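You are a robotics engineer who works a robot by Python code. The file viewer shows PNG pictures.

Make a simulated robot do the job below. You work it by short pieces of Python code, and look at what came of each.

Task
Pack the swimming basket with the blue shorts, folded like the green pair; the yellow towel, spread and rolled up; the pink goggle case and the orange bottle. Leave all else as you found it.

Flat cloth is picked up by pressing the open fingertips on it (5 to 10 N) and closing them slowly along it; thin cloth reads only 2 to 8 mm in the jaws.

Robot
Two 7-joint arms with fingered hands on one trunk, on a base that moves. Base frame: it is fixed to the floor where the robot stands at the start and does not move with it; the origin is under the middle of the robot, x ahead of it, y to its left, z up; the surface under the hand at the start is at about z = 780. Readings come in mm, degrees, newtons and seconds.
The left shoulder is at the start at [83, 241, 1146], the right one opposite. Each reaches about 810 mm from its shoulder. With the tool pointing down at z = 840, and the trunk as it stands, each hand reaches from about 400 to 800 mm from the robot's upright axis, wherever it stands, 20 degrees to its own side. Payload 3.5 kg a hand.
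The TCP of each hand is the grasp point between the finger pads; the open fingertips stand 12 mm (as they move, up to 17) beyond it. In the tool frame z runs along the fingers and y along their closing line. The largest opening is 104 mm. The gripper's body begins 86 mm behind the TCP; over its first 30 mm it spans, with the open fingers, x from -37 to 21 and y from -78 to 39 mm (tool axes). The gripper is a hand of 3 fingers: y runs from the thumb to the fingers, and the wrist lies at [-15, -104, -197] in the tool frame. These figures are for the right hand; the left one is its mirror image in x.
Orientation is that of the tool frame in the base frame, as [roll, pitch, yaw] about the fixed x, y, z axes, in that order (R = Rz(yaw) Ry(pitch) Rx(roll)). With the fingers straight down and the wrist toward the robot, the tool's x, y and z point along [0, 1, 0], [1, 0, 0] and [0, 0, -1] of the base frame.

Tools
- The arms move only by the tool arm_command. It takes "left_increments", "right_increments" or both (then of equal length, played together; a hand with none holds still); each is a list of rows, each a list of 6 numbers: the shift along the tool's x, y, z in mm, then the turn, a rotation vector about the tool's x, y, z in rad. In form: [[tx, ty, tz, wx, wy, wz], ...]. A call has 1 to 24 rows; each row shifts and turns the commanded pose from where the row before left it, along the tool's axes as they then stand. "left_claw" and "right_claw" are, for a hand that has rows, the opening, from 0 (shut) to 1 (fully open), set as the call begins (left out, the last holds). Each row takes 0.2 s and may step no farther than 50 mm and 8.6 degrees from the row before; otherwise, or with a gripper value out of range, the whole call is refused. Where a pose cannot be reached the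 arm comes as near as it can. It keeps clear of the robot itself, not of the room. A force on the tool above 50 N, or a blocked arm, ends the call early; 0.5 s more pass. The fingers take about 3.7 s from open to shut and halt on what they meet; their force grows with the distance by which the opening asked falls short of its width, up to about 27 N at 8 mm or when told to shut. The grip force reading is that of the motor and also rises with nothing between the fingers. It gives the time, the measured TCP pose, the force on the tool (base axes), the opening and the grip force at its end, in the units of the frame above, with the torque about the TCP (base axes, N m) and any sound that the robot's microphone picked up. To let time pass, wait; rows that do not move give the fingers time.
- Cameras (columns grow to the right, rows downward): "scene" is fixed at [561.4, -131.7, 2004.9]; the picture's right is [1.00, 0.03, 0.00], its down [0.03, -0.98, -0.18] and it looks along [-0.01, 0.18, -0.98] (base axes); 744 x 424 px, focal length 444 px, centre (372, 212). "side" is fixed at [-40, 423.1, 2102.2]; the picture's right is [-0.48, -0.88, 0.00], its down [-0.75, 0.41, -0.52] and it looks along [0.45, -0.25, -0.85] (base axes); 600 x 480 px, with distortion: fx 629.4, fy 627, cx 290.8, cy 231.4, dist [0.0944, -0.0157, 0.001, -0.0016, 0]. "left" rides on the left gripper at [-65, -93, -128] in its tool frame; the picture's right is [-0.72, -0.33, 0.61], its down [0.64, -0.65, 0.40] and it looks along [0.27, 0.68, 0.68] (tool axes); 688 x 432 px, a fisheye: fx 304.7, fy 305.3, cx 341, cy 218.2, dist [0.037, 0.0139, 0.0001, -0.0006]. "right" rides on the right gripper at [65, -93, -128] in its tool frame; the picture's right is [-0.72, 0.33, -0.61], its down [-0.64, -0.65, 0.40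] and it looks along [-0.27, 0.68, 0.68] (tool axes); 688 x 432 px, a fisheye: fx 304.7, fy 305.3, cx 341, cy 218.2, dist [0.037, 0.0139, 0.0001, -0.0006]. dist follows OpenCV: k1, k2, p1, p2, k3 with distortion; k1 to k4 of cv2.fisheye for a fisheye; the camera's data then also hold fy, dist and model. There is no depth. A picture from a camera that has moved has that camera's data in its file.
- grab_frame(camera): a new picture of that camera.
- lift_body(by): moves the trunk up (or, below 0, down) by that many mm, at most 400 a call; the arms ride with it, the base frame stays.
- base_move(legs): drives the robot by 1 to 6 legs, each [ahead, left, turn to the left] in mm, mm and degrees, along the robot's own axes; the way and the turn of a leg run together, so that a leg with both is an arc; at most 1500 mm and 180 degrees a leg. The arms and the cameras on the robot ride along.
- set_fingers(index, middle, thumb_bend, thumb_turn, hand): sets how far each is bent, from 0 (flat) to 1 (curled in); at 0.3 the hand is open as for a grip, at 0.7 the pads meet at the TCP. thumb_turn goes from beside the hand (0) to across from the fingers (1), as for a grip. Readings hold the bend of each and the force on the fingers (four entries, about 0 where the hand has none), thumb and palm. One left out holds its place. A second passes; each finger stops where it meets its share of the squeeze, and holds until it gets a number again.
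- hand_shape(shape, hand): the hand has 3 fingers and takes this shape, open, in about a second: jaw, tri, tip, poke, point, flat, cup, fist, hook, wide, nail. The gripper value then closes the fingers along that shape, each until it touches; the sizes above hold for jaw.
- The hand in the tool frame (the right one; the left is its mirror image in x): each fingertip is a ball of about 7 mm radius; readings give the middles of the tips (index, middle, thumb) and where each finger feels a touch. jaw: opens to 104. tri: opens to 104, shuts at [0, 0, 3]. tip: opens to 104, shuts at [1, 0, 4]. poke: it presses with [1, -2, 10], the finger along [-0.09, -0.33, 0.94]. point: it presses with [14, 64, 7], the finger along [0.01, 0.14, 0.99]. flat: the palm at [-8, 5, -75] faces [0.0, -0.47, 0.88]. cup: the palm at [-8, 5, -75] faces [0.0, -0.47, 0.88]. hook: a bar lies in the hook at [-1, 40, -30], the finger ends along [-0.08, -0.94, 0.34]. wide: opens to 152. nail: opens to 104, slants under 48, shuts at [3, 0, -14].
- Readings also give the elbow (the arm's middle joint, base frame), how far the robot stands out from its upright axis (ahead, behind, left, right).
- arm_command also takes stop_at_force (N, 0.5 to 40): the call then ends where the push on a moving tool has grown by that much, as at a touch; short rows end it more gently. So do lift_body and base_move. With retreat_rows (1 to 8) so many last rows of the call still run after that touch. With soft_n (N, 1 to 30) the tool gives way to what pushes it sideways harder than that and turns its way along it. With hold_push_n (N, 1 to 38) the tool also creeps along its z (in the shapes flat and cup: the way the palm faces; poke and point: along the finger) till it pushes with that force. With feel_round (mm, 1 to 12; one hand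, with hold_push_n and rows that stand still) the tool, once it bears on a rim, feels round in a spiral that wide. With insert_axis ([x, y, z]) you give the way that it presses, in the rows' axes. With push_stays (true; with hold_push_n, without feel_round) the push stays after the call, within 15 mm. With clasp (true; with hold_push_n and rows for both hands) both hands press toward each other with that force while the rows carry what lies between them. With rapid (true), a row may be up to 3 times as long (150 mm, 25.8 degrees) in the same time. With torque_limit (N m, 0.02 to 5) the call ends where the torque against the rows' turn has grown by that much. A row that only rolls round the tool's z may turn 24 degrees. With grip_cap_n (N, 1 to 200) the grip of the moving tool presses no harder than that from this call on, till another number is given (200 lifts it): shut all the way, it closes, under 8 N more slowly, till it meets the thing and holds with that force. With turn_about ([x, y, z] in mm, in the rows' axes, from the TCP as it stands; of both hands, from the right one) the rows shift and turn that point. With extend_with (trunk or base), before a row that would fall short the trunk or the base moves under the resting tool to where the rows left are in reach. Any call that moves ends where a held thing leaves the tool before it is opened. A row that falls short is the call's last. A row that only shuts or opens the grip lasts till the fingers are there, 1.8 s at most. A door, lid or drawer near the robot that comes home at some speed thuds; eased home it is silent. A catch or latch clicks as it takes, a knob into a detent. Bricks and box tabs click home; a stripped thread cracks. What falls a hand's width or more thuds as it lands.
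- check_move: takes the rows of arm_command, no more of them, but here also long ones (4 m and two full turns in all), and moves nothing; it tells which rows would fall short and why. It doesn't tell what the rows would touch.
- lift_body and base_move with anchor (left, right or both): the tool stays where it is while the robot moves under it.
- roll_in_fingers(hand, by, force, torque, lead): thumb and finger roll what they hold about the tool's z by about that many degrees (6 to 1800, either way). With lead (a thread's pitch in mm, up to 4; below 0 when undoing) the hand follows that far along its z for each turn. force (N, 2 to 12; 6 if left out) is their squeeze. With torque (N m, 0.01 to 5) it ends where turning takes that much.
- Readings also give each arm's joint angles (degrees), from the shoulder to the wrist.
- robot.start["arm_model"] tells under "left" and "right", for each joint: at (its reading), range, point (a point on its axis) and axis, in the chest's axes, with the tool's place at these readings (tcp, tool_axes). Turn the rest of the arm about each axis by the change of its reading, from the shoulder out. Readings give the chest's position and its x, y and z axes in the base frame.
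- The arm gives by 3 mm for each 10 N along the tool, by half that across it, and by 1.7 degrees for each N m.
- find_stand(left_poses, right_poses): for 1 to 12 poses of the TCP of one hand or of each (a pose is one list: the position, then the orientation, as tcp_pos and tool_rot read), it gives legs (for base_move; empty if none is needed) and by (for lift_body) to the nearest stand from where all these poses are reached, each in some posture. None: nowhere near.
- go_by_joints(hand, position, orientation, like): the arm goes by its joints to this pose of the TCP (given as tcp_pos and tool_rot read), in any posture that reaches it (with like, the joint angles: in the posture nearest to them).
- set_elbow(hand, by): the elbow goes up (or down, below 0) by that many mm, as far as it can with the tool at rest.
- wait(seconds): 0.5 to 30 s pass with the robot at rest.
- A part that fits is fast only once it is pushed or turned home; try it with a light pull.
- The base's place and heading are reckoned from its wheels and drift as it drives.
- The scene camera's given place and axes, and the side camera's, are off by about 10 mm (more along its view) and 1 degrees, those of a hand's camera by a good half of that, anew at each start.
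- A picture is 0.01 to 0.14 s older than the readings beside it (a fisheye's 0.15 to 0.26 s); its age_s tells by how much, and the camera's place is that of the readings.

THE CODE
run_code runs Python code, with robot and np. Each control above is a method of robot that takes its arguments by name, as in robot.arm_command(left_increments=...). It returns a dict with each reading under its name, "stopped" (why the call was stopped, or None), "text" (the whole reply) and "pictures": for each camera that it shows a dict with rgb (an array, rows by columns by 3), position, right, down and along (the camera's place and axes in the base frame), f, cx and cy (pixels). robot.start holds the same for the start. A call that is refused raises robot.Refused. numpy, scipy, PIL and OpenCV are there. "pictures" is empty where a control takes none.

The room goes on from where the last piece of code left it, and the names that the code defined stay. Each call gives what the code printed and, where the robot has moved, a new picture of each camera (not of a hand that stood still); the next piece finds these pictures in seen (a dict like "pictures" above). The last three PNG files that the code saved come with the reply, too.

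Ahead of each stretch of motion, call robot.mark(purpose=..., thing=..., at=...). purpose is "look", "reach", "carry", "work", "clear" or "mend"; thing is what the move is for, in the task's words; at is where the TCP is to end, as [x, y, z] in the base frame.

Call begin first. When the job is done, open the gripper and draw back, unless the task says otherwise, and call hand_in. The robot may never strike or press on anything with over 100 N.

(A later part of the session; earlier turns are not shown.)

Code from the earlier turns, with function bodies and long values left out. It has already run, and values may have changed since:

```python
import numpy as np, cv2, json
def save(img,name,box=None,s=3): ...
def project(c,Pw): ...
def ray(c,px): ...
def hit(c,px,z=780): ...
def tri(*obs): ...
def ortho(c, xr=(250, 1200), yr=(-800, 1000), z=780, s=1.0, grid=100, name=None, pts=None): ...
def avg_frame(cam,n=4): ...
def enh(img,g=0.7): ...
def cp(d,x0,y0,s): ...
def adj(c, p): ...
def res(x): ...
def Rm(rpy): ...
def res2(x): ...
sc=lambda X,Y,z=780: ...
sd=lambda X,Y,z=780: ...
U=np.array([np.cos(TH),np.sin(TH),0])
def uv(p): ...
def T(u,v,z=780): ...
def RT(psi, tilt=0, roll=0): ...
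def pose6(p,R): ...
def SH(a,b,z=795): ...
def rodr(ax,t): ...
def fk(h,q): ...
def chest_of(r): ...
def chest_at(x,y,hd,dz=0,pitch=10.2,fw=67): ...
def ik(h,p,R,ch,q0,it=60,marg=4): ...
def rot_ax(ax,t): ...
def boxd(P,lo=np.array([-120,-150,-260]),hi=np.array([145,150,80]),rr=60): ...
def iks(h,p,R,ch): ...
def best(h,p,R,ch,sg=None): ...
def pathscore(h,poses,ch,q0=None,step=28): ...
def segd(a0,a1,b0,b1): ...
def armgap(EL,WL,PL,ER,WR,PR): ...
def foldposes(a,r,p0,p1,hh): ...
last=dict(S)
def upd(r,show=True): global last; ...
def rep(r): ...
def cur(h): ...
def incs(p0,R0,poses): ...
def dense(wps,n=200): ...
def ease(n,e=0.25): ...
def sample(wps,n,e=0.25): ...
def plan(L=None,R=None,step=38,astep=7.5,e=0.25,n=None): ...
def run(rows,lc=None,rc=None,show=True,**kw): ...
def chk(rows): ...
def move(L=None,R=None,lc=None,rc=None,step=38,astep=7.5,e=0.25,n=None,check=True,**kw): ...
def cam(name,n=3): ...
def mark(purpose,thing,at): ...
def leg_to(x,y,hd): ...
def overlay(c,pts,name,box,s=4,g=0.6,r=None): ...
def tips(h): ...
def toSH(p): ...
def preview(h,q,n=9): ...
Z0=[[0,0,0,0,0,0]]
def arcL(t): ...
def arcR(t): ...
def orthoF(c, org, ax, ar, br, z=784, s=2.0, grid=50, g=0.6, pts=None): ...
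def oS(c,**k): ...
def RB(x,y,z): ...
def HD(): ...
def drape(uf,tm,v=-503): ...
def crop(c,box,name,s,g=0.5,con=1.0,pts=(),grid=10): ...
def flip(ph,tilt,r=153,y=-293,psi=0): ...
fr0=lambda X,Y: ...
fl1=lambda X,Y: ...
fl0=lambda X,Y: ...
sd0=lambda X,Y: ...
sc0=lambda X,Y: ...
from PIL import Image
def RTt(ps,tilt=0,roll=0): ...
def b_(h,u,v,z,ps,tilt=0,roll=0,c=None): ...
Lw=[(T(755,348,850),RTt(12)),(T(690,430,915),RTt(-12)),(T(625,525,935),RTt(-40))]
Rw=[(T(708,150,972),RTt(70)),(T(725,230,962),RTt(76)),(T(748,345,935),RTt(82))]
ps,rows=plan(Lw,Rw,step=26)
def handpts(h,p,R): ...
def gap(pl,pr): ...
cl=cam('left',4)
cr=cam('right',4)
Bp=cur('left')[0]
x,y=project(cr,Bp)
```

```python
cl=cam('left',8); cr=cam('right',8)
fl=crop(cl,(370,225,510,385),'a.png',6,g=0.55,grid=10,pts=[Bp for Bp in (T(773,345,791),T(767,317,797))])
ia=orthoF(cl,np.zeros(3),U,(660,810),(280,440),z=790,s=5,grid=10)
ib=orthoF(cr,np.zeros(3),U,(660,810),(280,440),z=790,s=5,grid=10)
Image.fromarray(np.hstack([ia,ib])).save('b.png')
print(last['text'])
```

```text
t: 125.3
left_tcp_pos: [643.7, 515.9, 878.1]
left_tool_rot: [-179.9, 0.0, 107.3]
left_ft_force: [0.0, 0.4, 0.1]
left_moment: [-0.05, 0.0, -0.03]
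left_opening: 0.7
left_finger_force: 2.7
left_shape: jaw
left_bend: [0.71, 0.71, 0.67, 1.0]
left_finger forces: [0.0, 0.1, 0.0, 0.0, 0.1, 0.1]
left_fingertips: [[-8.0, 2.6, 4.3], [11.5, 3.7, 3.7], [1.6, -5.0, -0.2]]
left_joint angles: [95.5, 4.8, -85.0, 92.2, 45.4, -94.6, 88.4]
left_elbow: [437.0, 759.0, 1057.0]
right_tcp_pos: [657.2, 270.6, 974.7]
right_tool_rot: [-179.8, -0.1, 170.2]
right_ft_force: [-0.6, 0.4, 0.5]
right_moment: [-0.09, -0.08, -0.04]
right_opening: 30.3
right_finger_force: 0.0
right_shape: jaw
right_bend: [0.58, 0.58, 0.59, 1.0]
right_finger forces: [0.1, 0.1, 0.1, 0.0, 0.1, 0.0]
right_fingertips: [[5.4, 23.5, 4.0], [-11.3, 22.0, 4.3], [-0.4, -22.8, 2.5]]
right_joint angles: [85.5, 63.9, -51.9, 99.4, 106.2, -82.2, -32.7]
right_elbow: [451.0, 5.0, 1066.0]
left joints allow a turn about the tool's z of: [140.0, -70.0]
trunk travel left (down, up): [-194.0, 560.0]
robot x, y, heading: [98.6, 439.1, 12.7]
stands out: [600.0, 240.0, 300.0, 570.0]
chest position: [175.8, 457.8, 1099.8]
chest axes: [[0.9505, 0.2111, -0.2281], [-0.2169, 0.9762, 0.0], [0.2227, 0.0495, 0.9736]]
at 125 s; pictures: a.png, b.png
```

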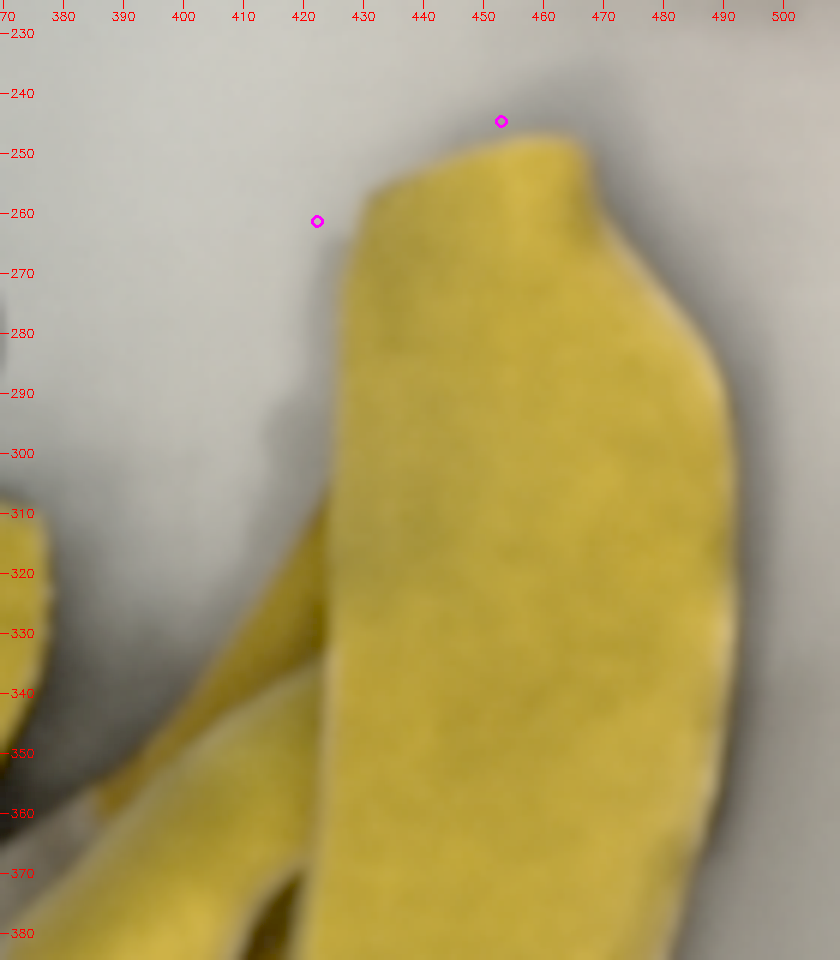

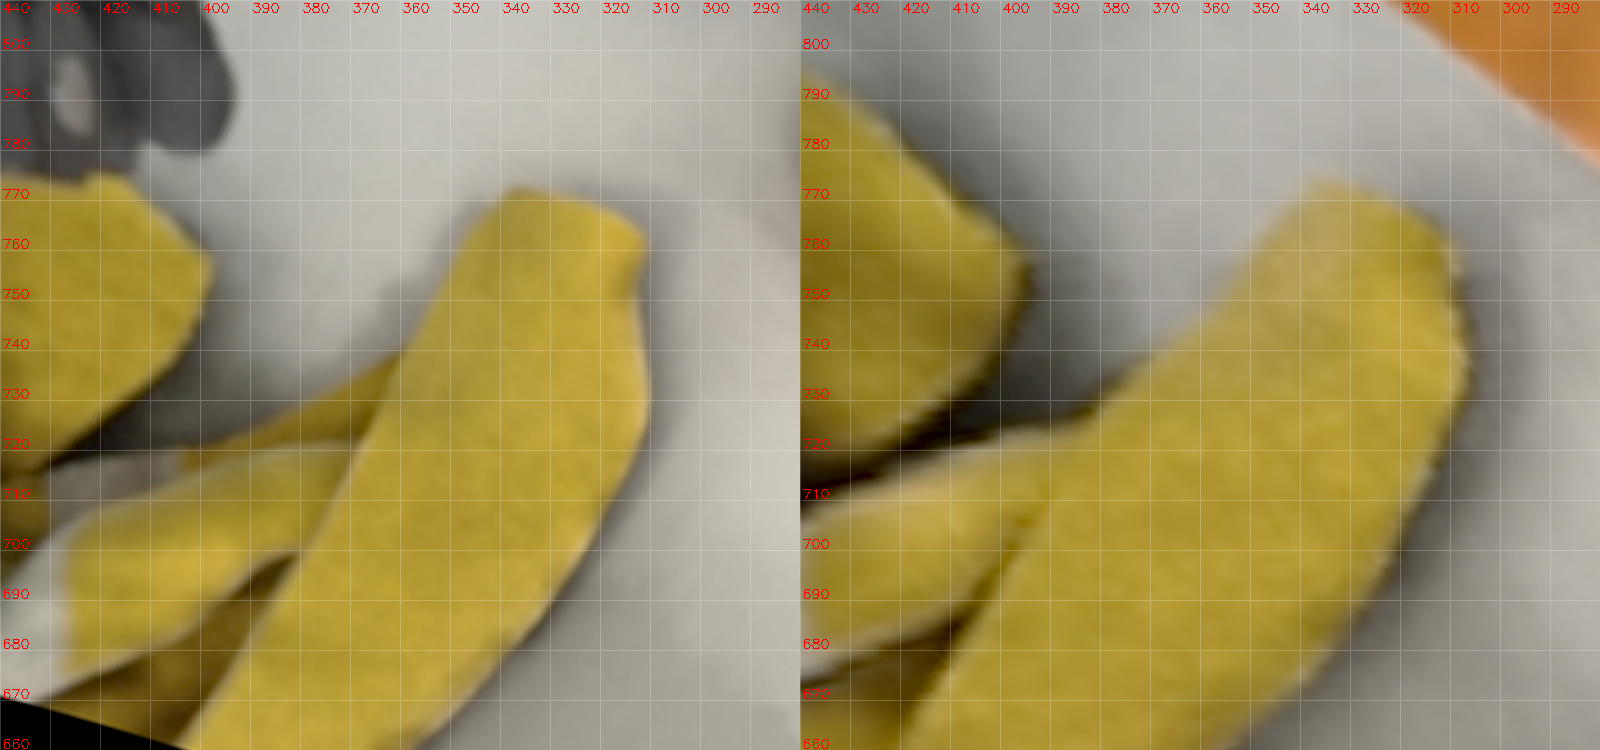

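```python
mark('mend','yellow towel',T(740,331,797))
r=move(L=[(T(740,337,845),RTt(-5)),(T(740,331,806),RTt(-8))],lc=0.32,step=15,check=False)
r=upd(robot.arm_command(left_increments=Z0*6,hold_push_n=8))
print(last['left_finger forces'],last['left_fingertips'])
cl=cam('left',4); cr=cam('right',4)
Bp=cur('left')[0]
x,y=project(cl,Bp); fl=crop(cl,(int(x)-90,int(y)-70,int(x)+90,int(y)+70),'a.png',6,g=0.6,grid=20)
x,y=project(cr,Bp); fr=crop(cr,(int(x)-70,int(y)-60,int(x)+70,int(y)+60),'b.png',7,g=0.6,grid=20)
```

```text
t 127.1 stopped: None
  left [652.8, 480.9, 805.5] [-180.0, 0.0, 94.3] F [0.4, 1.0, 1.0] open 33.0 grip 0.1 q [89.0, 2.0, -91.0, 86.0, 40.0, -79.0, 80.0]
  right [657.3, 270.8, 974.7] [-179.8, 0.0, 170.2] F [-0.5, 0.6, 0.2] open 30.3 grip 0.2 q [86.0, 64.0, -52.0, 99.0, 106.0, -82.0, -33.0]
  >> left joints allow a turn about the tool's z of: [110.0, -60.0]
t 128.7 stopped: None
  left [653.1, 480.4, 798.7] [-179.9, 0.1, 94.3] F [-0.9, 1.2, 6.0] open 34.2 grip 0.0 q [89.0, 2.0, -92.0, 85.0, 39.0, -79.0, 80.0]
  right [656.9, 270.7, 974.9] [-179.8, 0.0, 170.2] F [-0.6, 0.5, 0.2] open 30.3 grip 0.1 q [86.0, 64.0, -52.0, 99.0, 106.0, -82.0, -33.0]
  >> left joints allow a turn about the tool's z of: [110.0, -60.0]
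[0.0, 0.0, 0.0, 0.0, 0.0, 0.0] [[-6.1, 22.7, 4.1], [11.1, 23.8, 3.9], [0.8, -24.0, 3.7]]
at 129 s; pictures: scene, left, side, a.png, b.png
```

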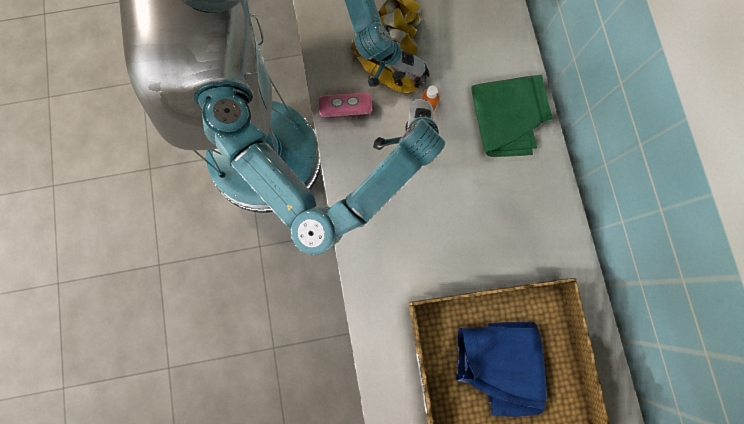

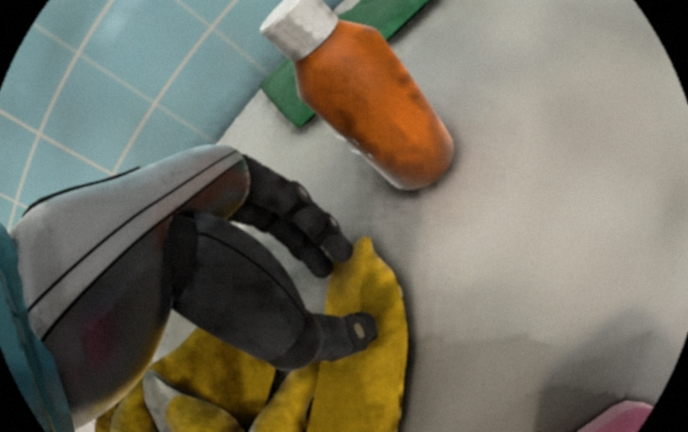

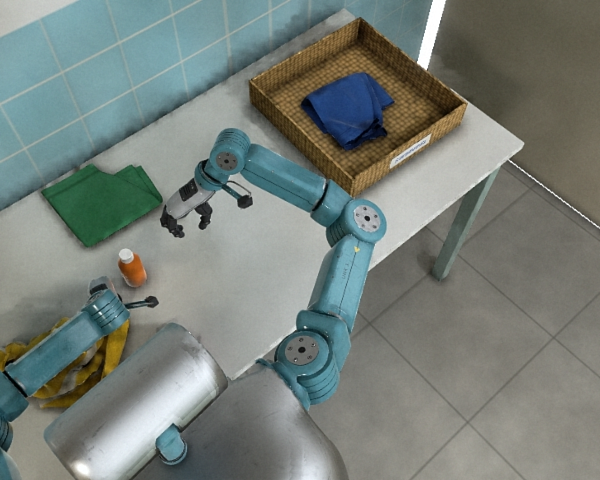

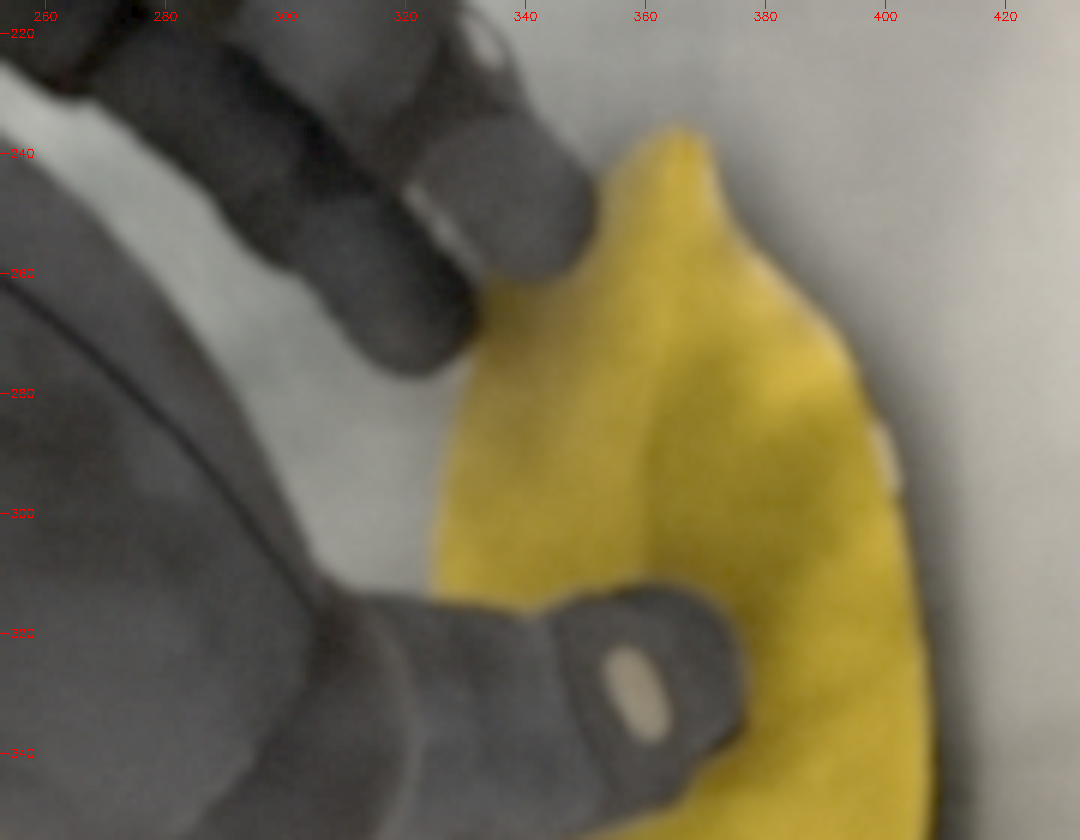

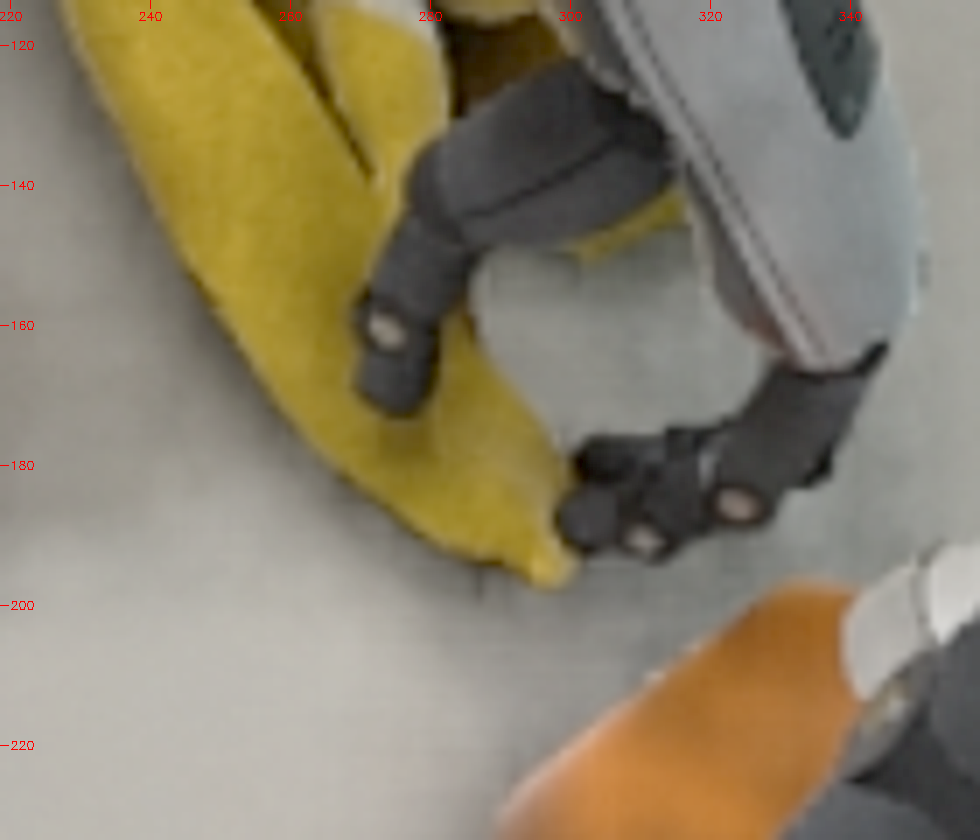

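```python
mark('work','yellow towel',T(740,331,797))
r=upd(robot.arm_command(left_increments=[[-0.4,0,0,0,0,0]]*7+Z0*2,left_claw=0,hold_push_n=8))
print(last['left_finger forces'],last['left_fingertips'])
c1=cam('left',3)
Bp=cur('left')[0]
x,y=project(c1,Bp); fl=crop(c1,(int(x)-90,int(y)-70,int(x)+90,int(y)+70),'a.png',6,g=0.6,grid=20)
mark('work','yellow towel',T(625,525,935))
r=move(L=[(T(734,338,840),RTt(-10))],step=10,check=False)
print(last['left_finger forces'],last['left_fingertips'])
cr=cam('right',4);Bp=cur('left')[0]
x,y=project(cr,Bp); fr=crop(cr,(int(x)-70,int(y)-60,int(x)+70,int(y)+60),'b.png',7,g=0.6,grid=20)
```

```text
t 132.7 stopped: None
  left [652.7, 478.1, 798.4] [-179.9, 0.0, 94.2] F [-1.1, 3.1, 6.4] open 0.0 grip 27.2 q [88.0, 1.0, -92.0, 84.0, 39.0, -79.0, 80.0]
  right [656.7, 270.8, 975.1] [-179.8, 0.0, 170.2] F [-0.4, 0.4, 0.4] open 30.3 grip 0.1 q [86.0, 64.0, -52.0, 99.0, 106.0, -82.0, -33.0]
  >> left joints allow a turn about the tool's z of: [110.0, -60.0]
[0.0, 0.0, 0.0, 0.0, 0.0, 0.0] [[-6.5, -1.3, 3.2], [9.8, -1.7, 3.1], [0.5, -15.9, 3.4]]
t 134.1 stopped: None
  left [646.0, 485.7, 836.4] [180.0, 0.0, 92.2] F [0.6, 0.7, -0.2] open 0.0 grip 27.2 q [92.0, 4.0, -88.0, 90.0, 42.0, -82.0, 78.0]
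  right [657.2, 270.7, 974.9] [-179.8, 0.0, 170.2] F [-0.2, 0.3, 0.4] open 30.3 grip 0.0 q [86.0, 64.0, -52.0, 99.0, 106.0, -82.0, -33.0]
  >> left joints allow a turn about the tool's z of: [120.0, -70.0]
[0.0, 0.0, 0.0, 0.0, 0.1, 0.0] [[-6.1, 0.4, 3.8], [9.8, -1.7, 3.1], [1.1, -14.6, 3.3]]
at 134 s; pictures: scene, left, side, a.png, b.png
```

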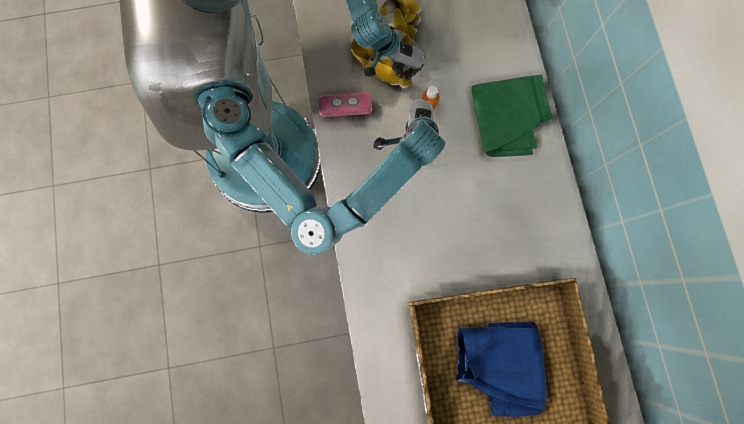

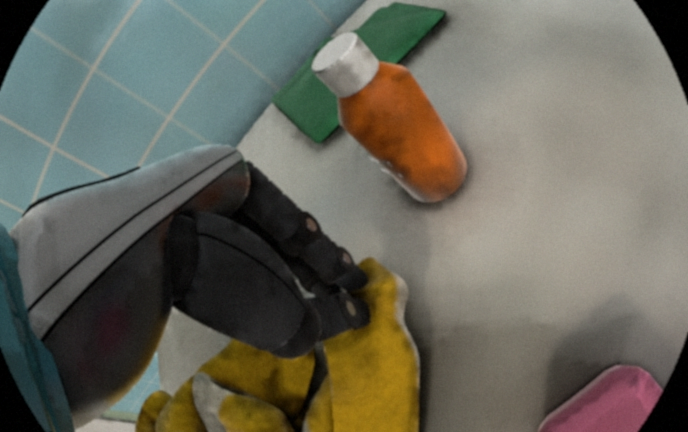

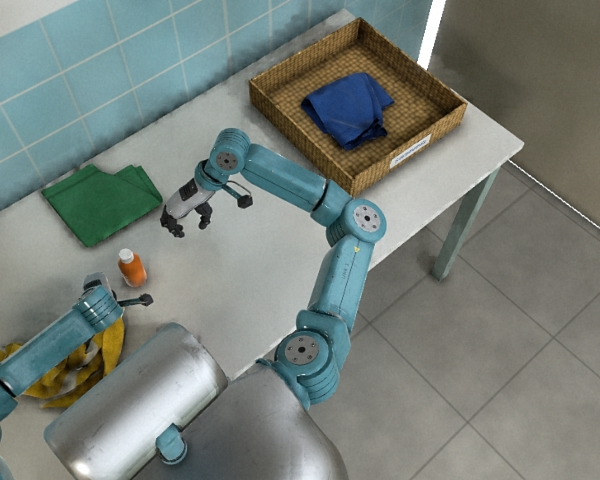

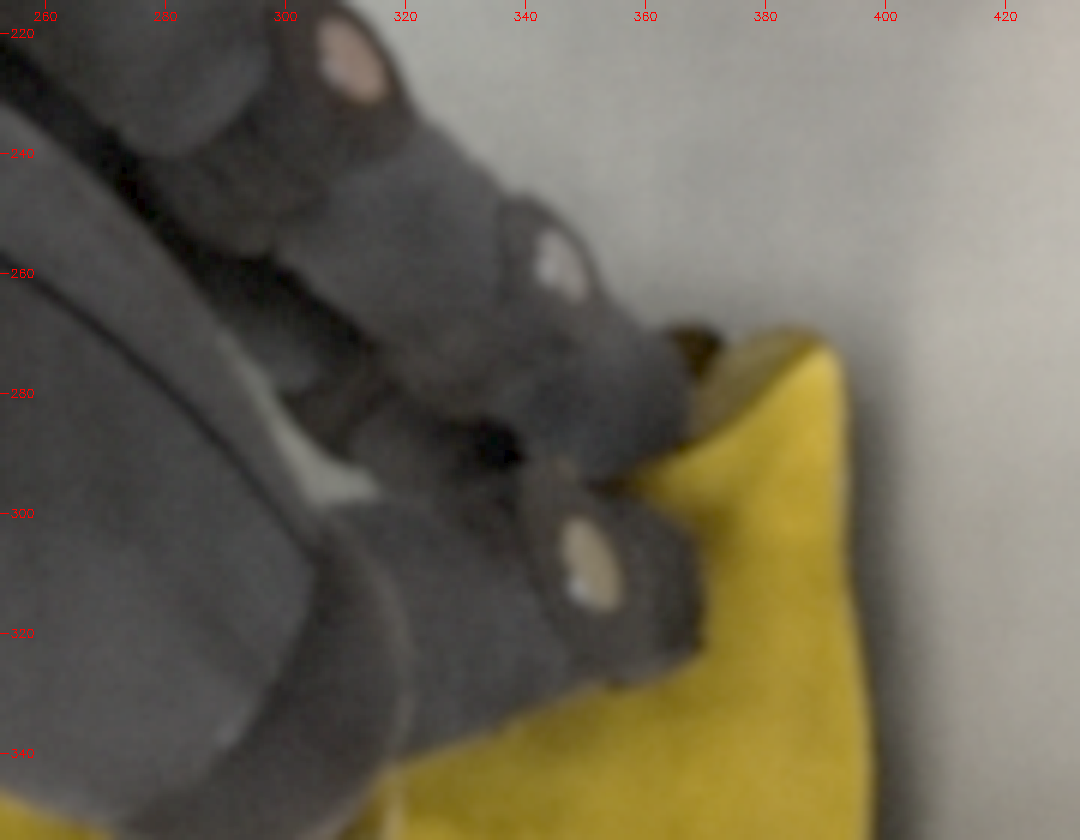

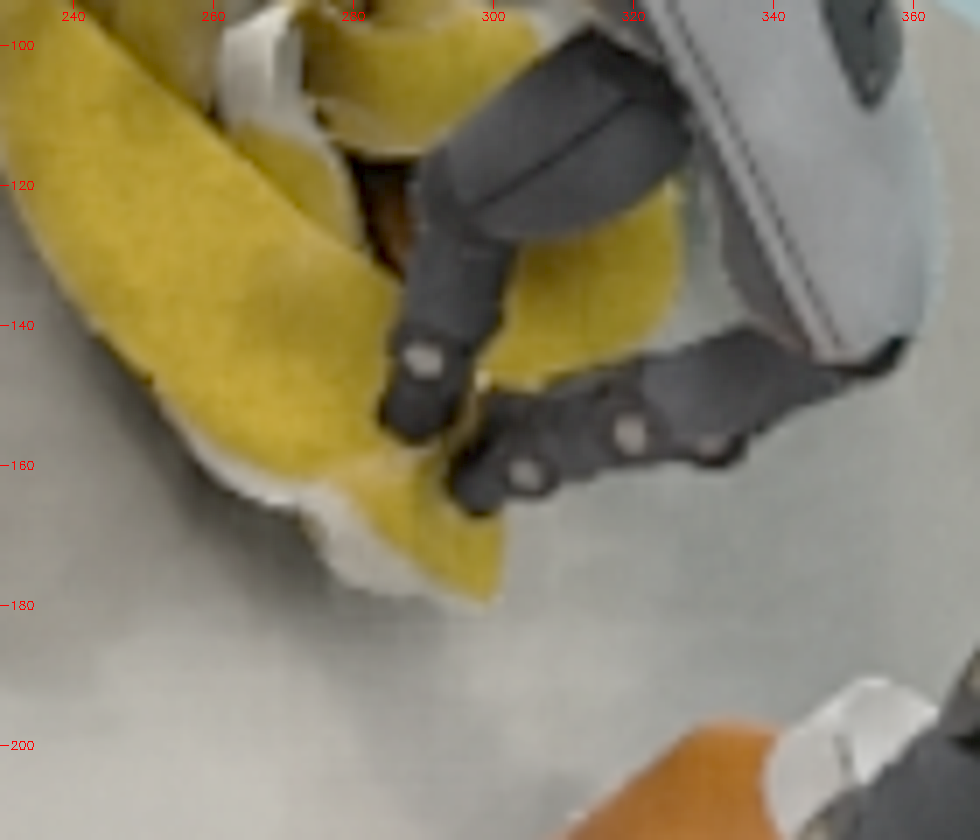

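```python
Lw=[(T(705,385,895),RTt(-17)),(T(665,455,925),RTt(-28,-4)),(T(625,520,932),RTt(-40,-8))]
Rw=[(T(712,170,972),RTt(71)),(T(730,250,962),RTt(77)),(T(748,350,930),RTt(84))]
ps,rows=plan(Lw,Rw,step=24); 
print([round(gap(a,b)) for a,b in zip(ps['left'],ps['right'])])
if min(gap(a,b) for a,b in zip(ps['left'],ps['right']))>20 and chk(rows): r=run(rows,rc=0.40)
cl=cam('left',5); cr=cam('right',5)
Image.fromarray(enh(cl['rgb'],0.6)).resize((1376,864),Image.LANCZOS).save('a.png')
Image.fromarray(enh(cr['rgb'],0.6)).resize((1376,864),Image.LANCZOS).save('b.png')
```

```text
[108, 107, 107, 92, 80, 70, 65, 58, 54, 52, 53, 56, 59, 61]
every row is in reach
t 137.4 stopped: None
  left [499.7, 640.4, 931.3] [-172.0, 0.2, 62.2] F [0.2, 0.0, -0.8] open 0.0 grip 26.7 q [98.0, 46.0, -75.0, 129.0, 75.0, -80.0, 43.0]
  right [656.5, 501.1, 930.7] [179.5, 0.0, -173.7] F [-0.9, 0.1, 0.6] open 40.6 grip 0.0 q [89.0, 27.0, -62.0, 84.0, 94.0, -78.0, -32.0]
  >> left joints allow a turn about the tool's z of: [200.0, -160.0] | right joints allow a turn about the tool's z of: [200.0, -70.0]
at 138 s; pictures: scene, right, left, side, a.png, b.png
```

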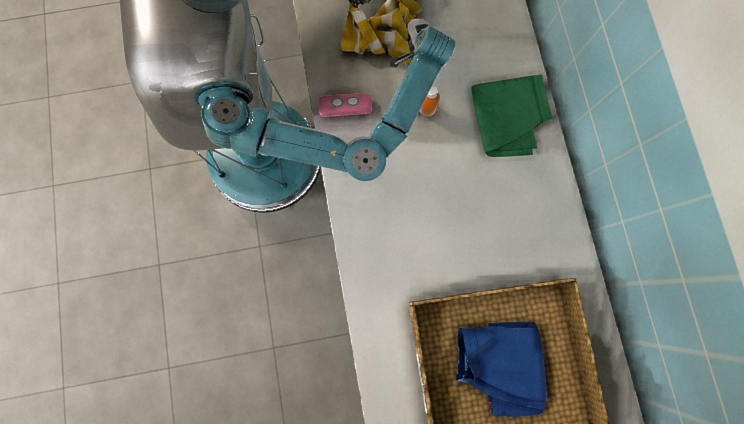

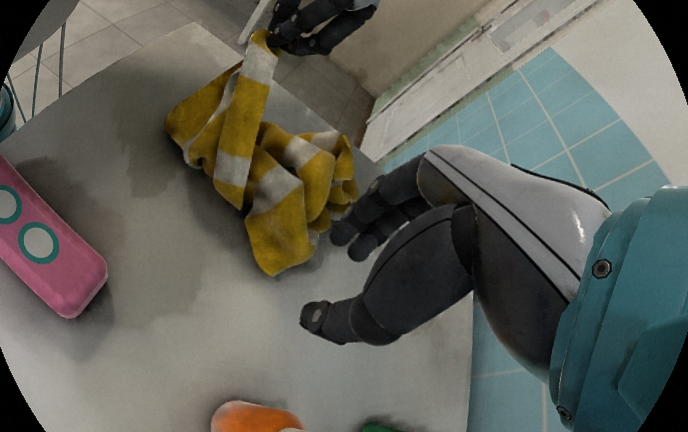

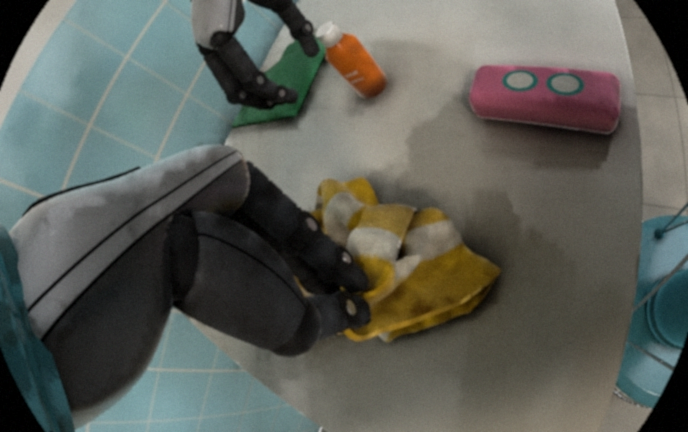

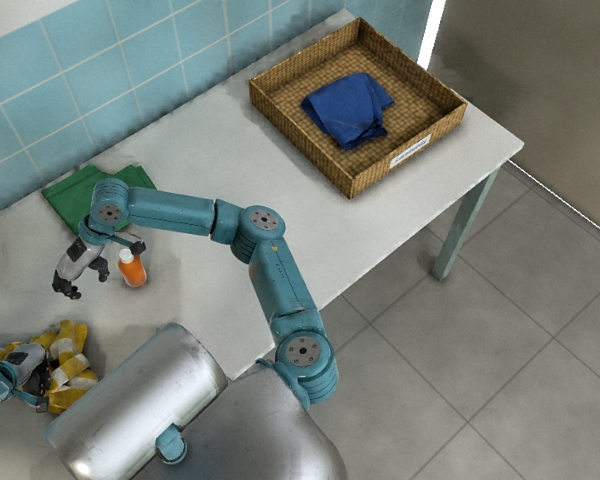

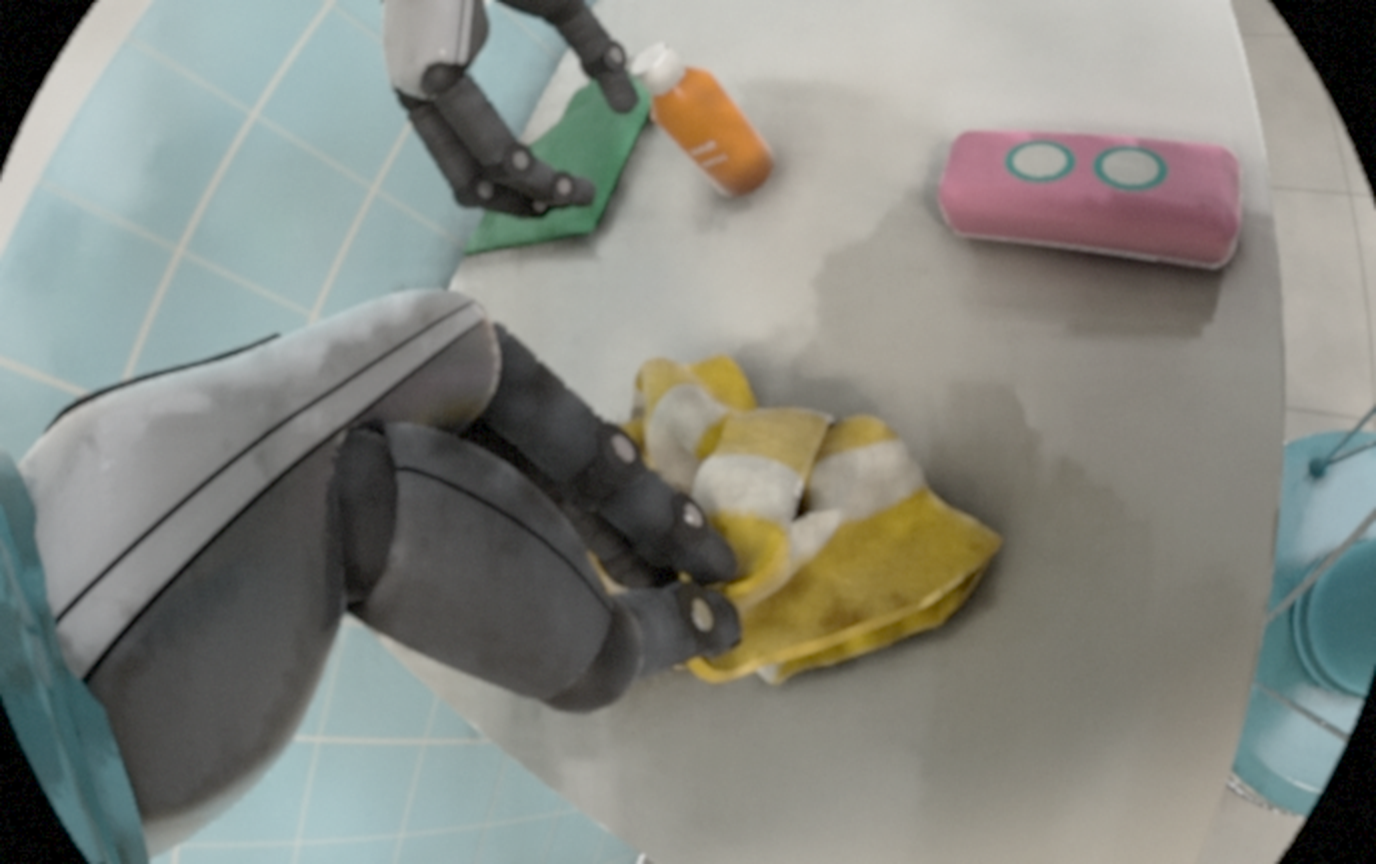

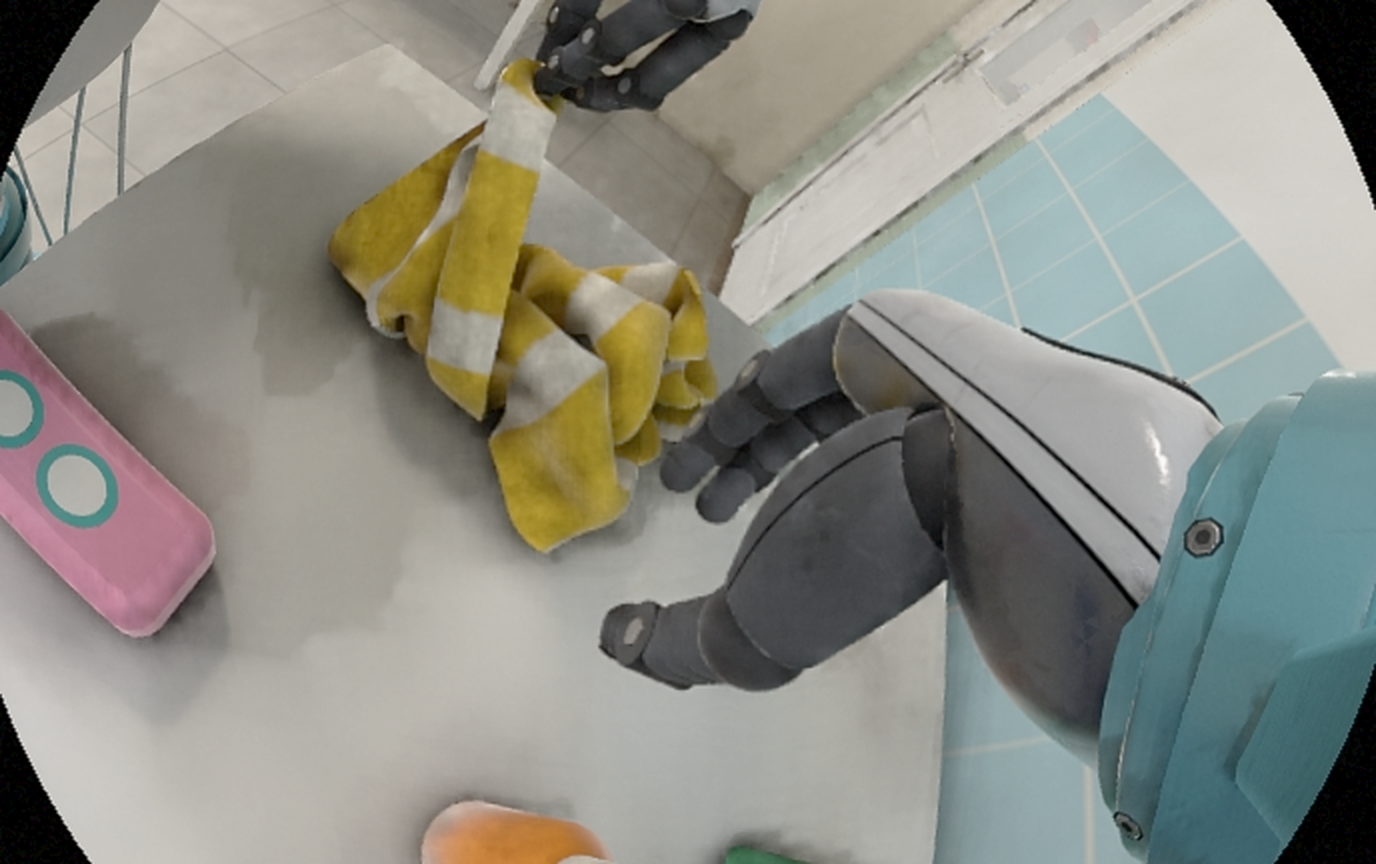

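```python
cl=cam('left',8); cr=cam('right',8); cd=cam('side',8)
fr=crop(cr,(200,110,370,290),'a.png',6,g=0.5,grid=10)
fl=crop(cl,(300,165,430,260),'b.png',8,g=0.55,grid=10)
fd=crop(cd,(0,300,120,420),'c.png',8,g=0.55,grid=10)
```

```text
at 138 s; pictures: a.png, b.png, c.png
```

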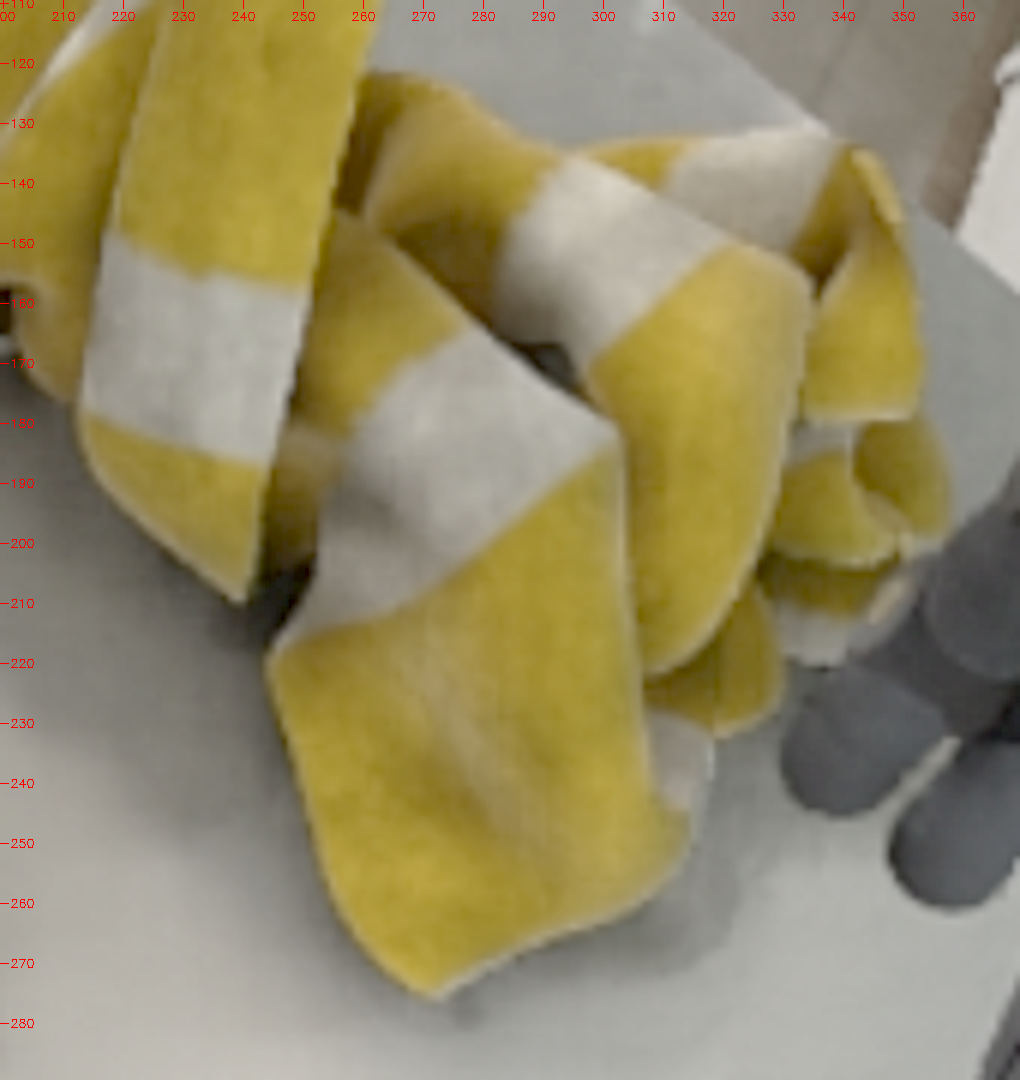

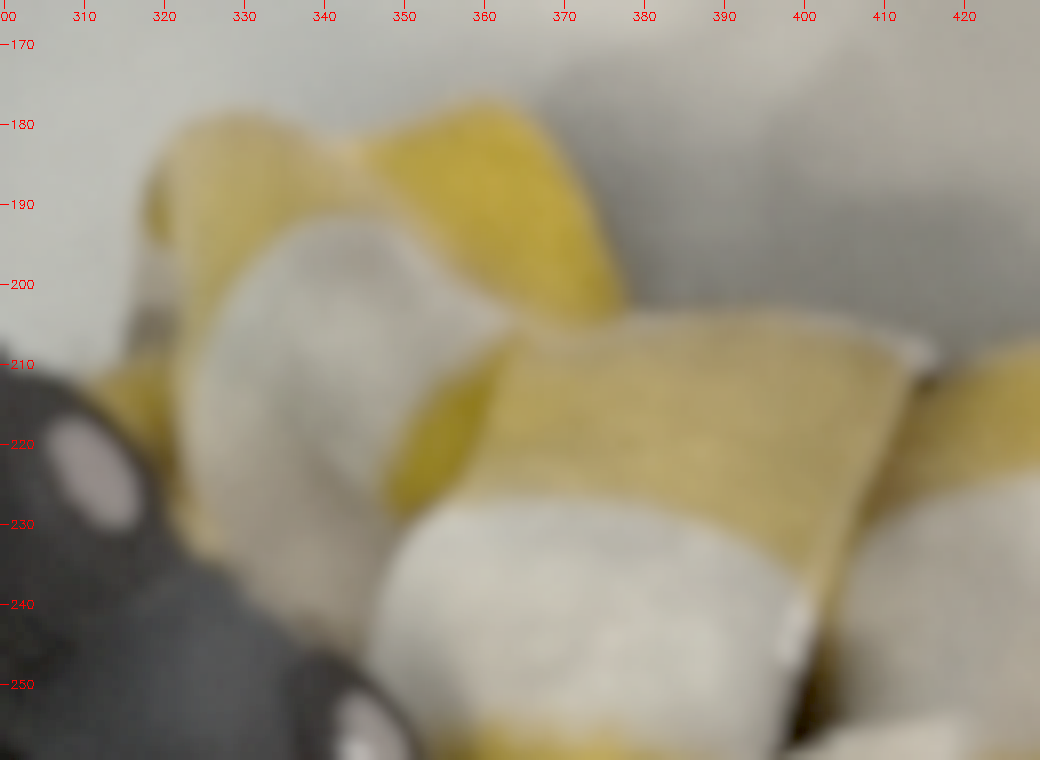

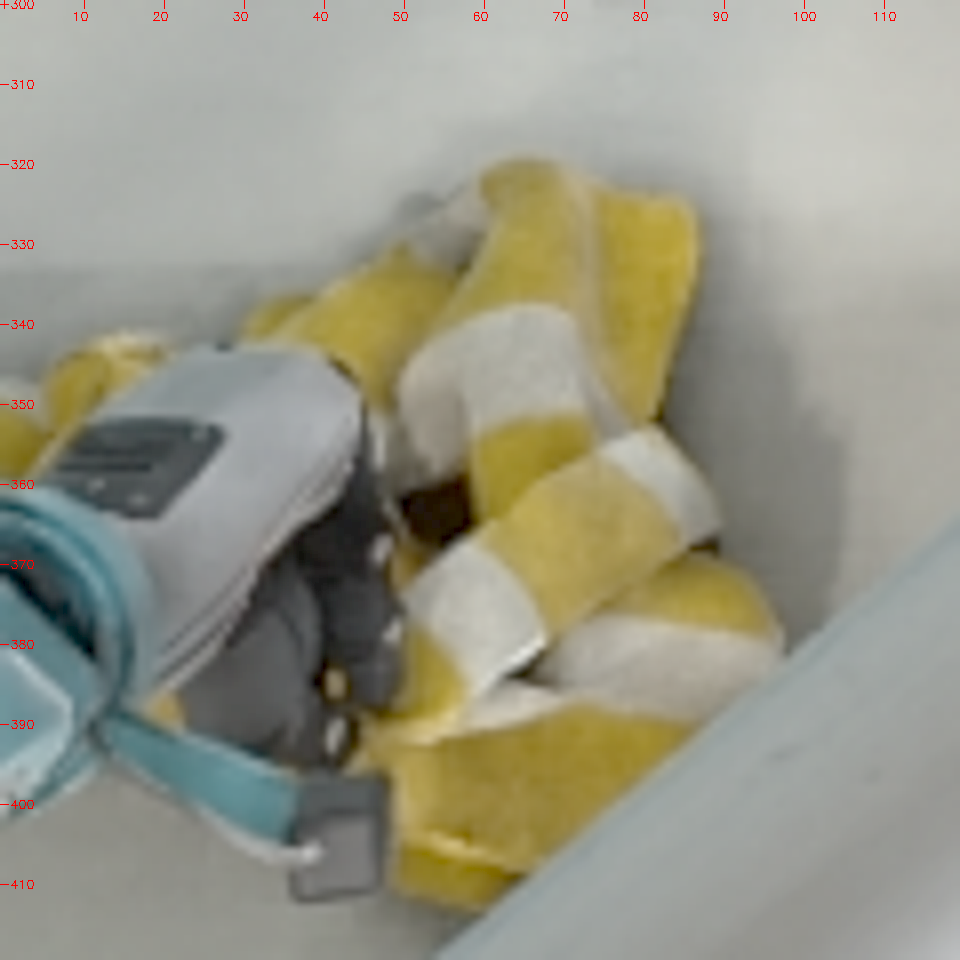

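```python
p=cur('left')[0]
mark('work','yellow towel',p+[0,0,300])
r=upd(robot.lift_body(by=300))
print(last['chest position'],last['chest axes'],last['trunk travel left (down, up)'])
cl=cam('left',5); cr=cam('right',5)
Image.fromarray(enh(cl['rgb'],0.6)).resize((1376,864),Image.LANCZOS).save('a.png')
Image.fromarray(enh(cr['rgb'],0.6)).resize((1376,864),Image.LANCZOS).save('b.png')
```

```text
t 141.8 stopped: None
  left [499.6, 640.6, 1231.0] [-172.4, -0.1, 62.3] F [-0.6, 1.0, -1.1] open 0.0 grip 26.4 q [74.0, 38.0, -60.0, 113.0, 70.0, -87.0, 28.0]
  right [656.3, 500.8, 1230.6] [179.6, 0.4, -173.8] F [-0.3, -1.0, 0.2] open 40.6 grip 0.1 q [75.0, 11.0, -43.0, 56.0, 78.0, -89.0, -49.0]
[104.3, 442.0, 1399.1] [[0.9759, 0.2168, -0.0245], [-0.2169, 0.9762, 0.0], [0.0239, 0.0053, 0.9997]] [-494.0, 260.0]
at 145 s; pictures: scene, right, left, side, a.png, b.png
```

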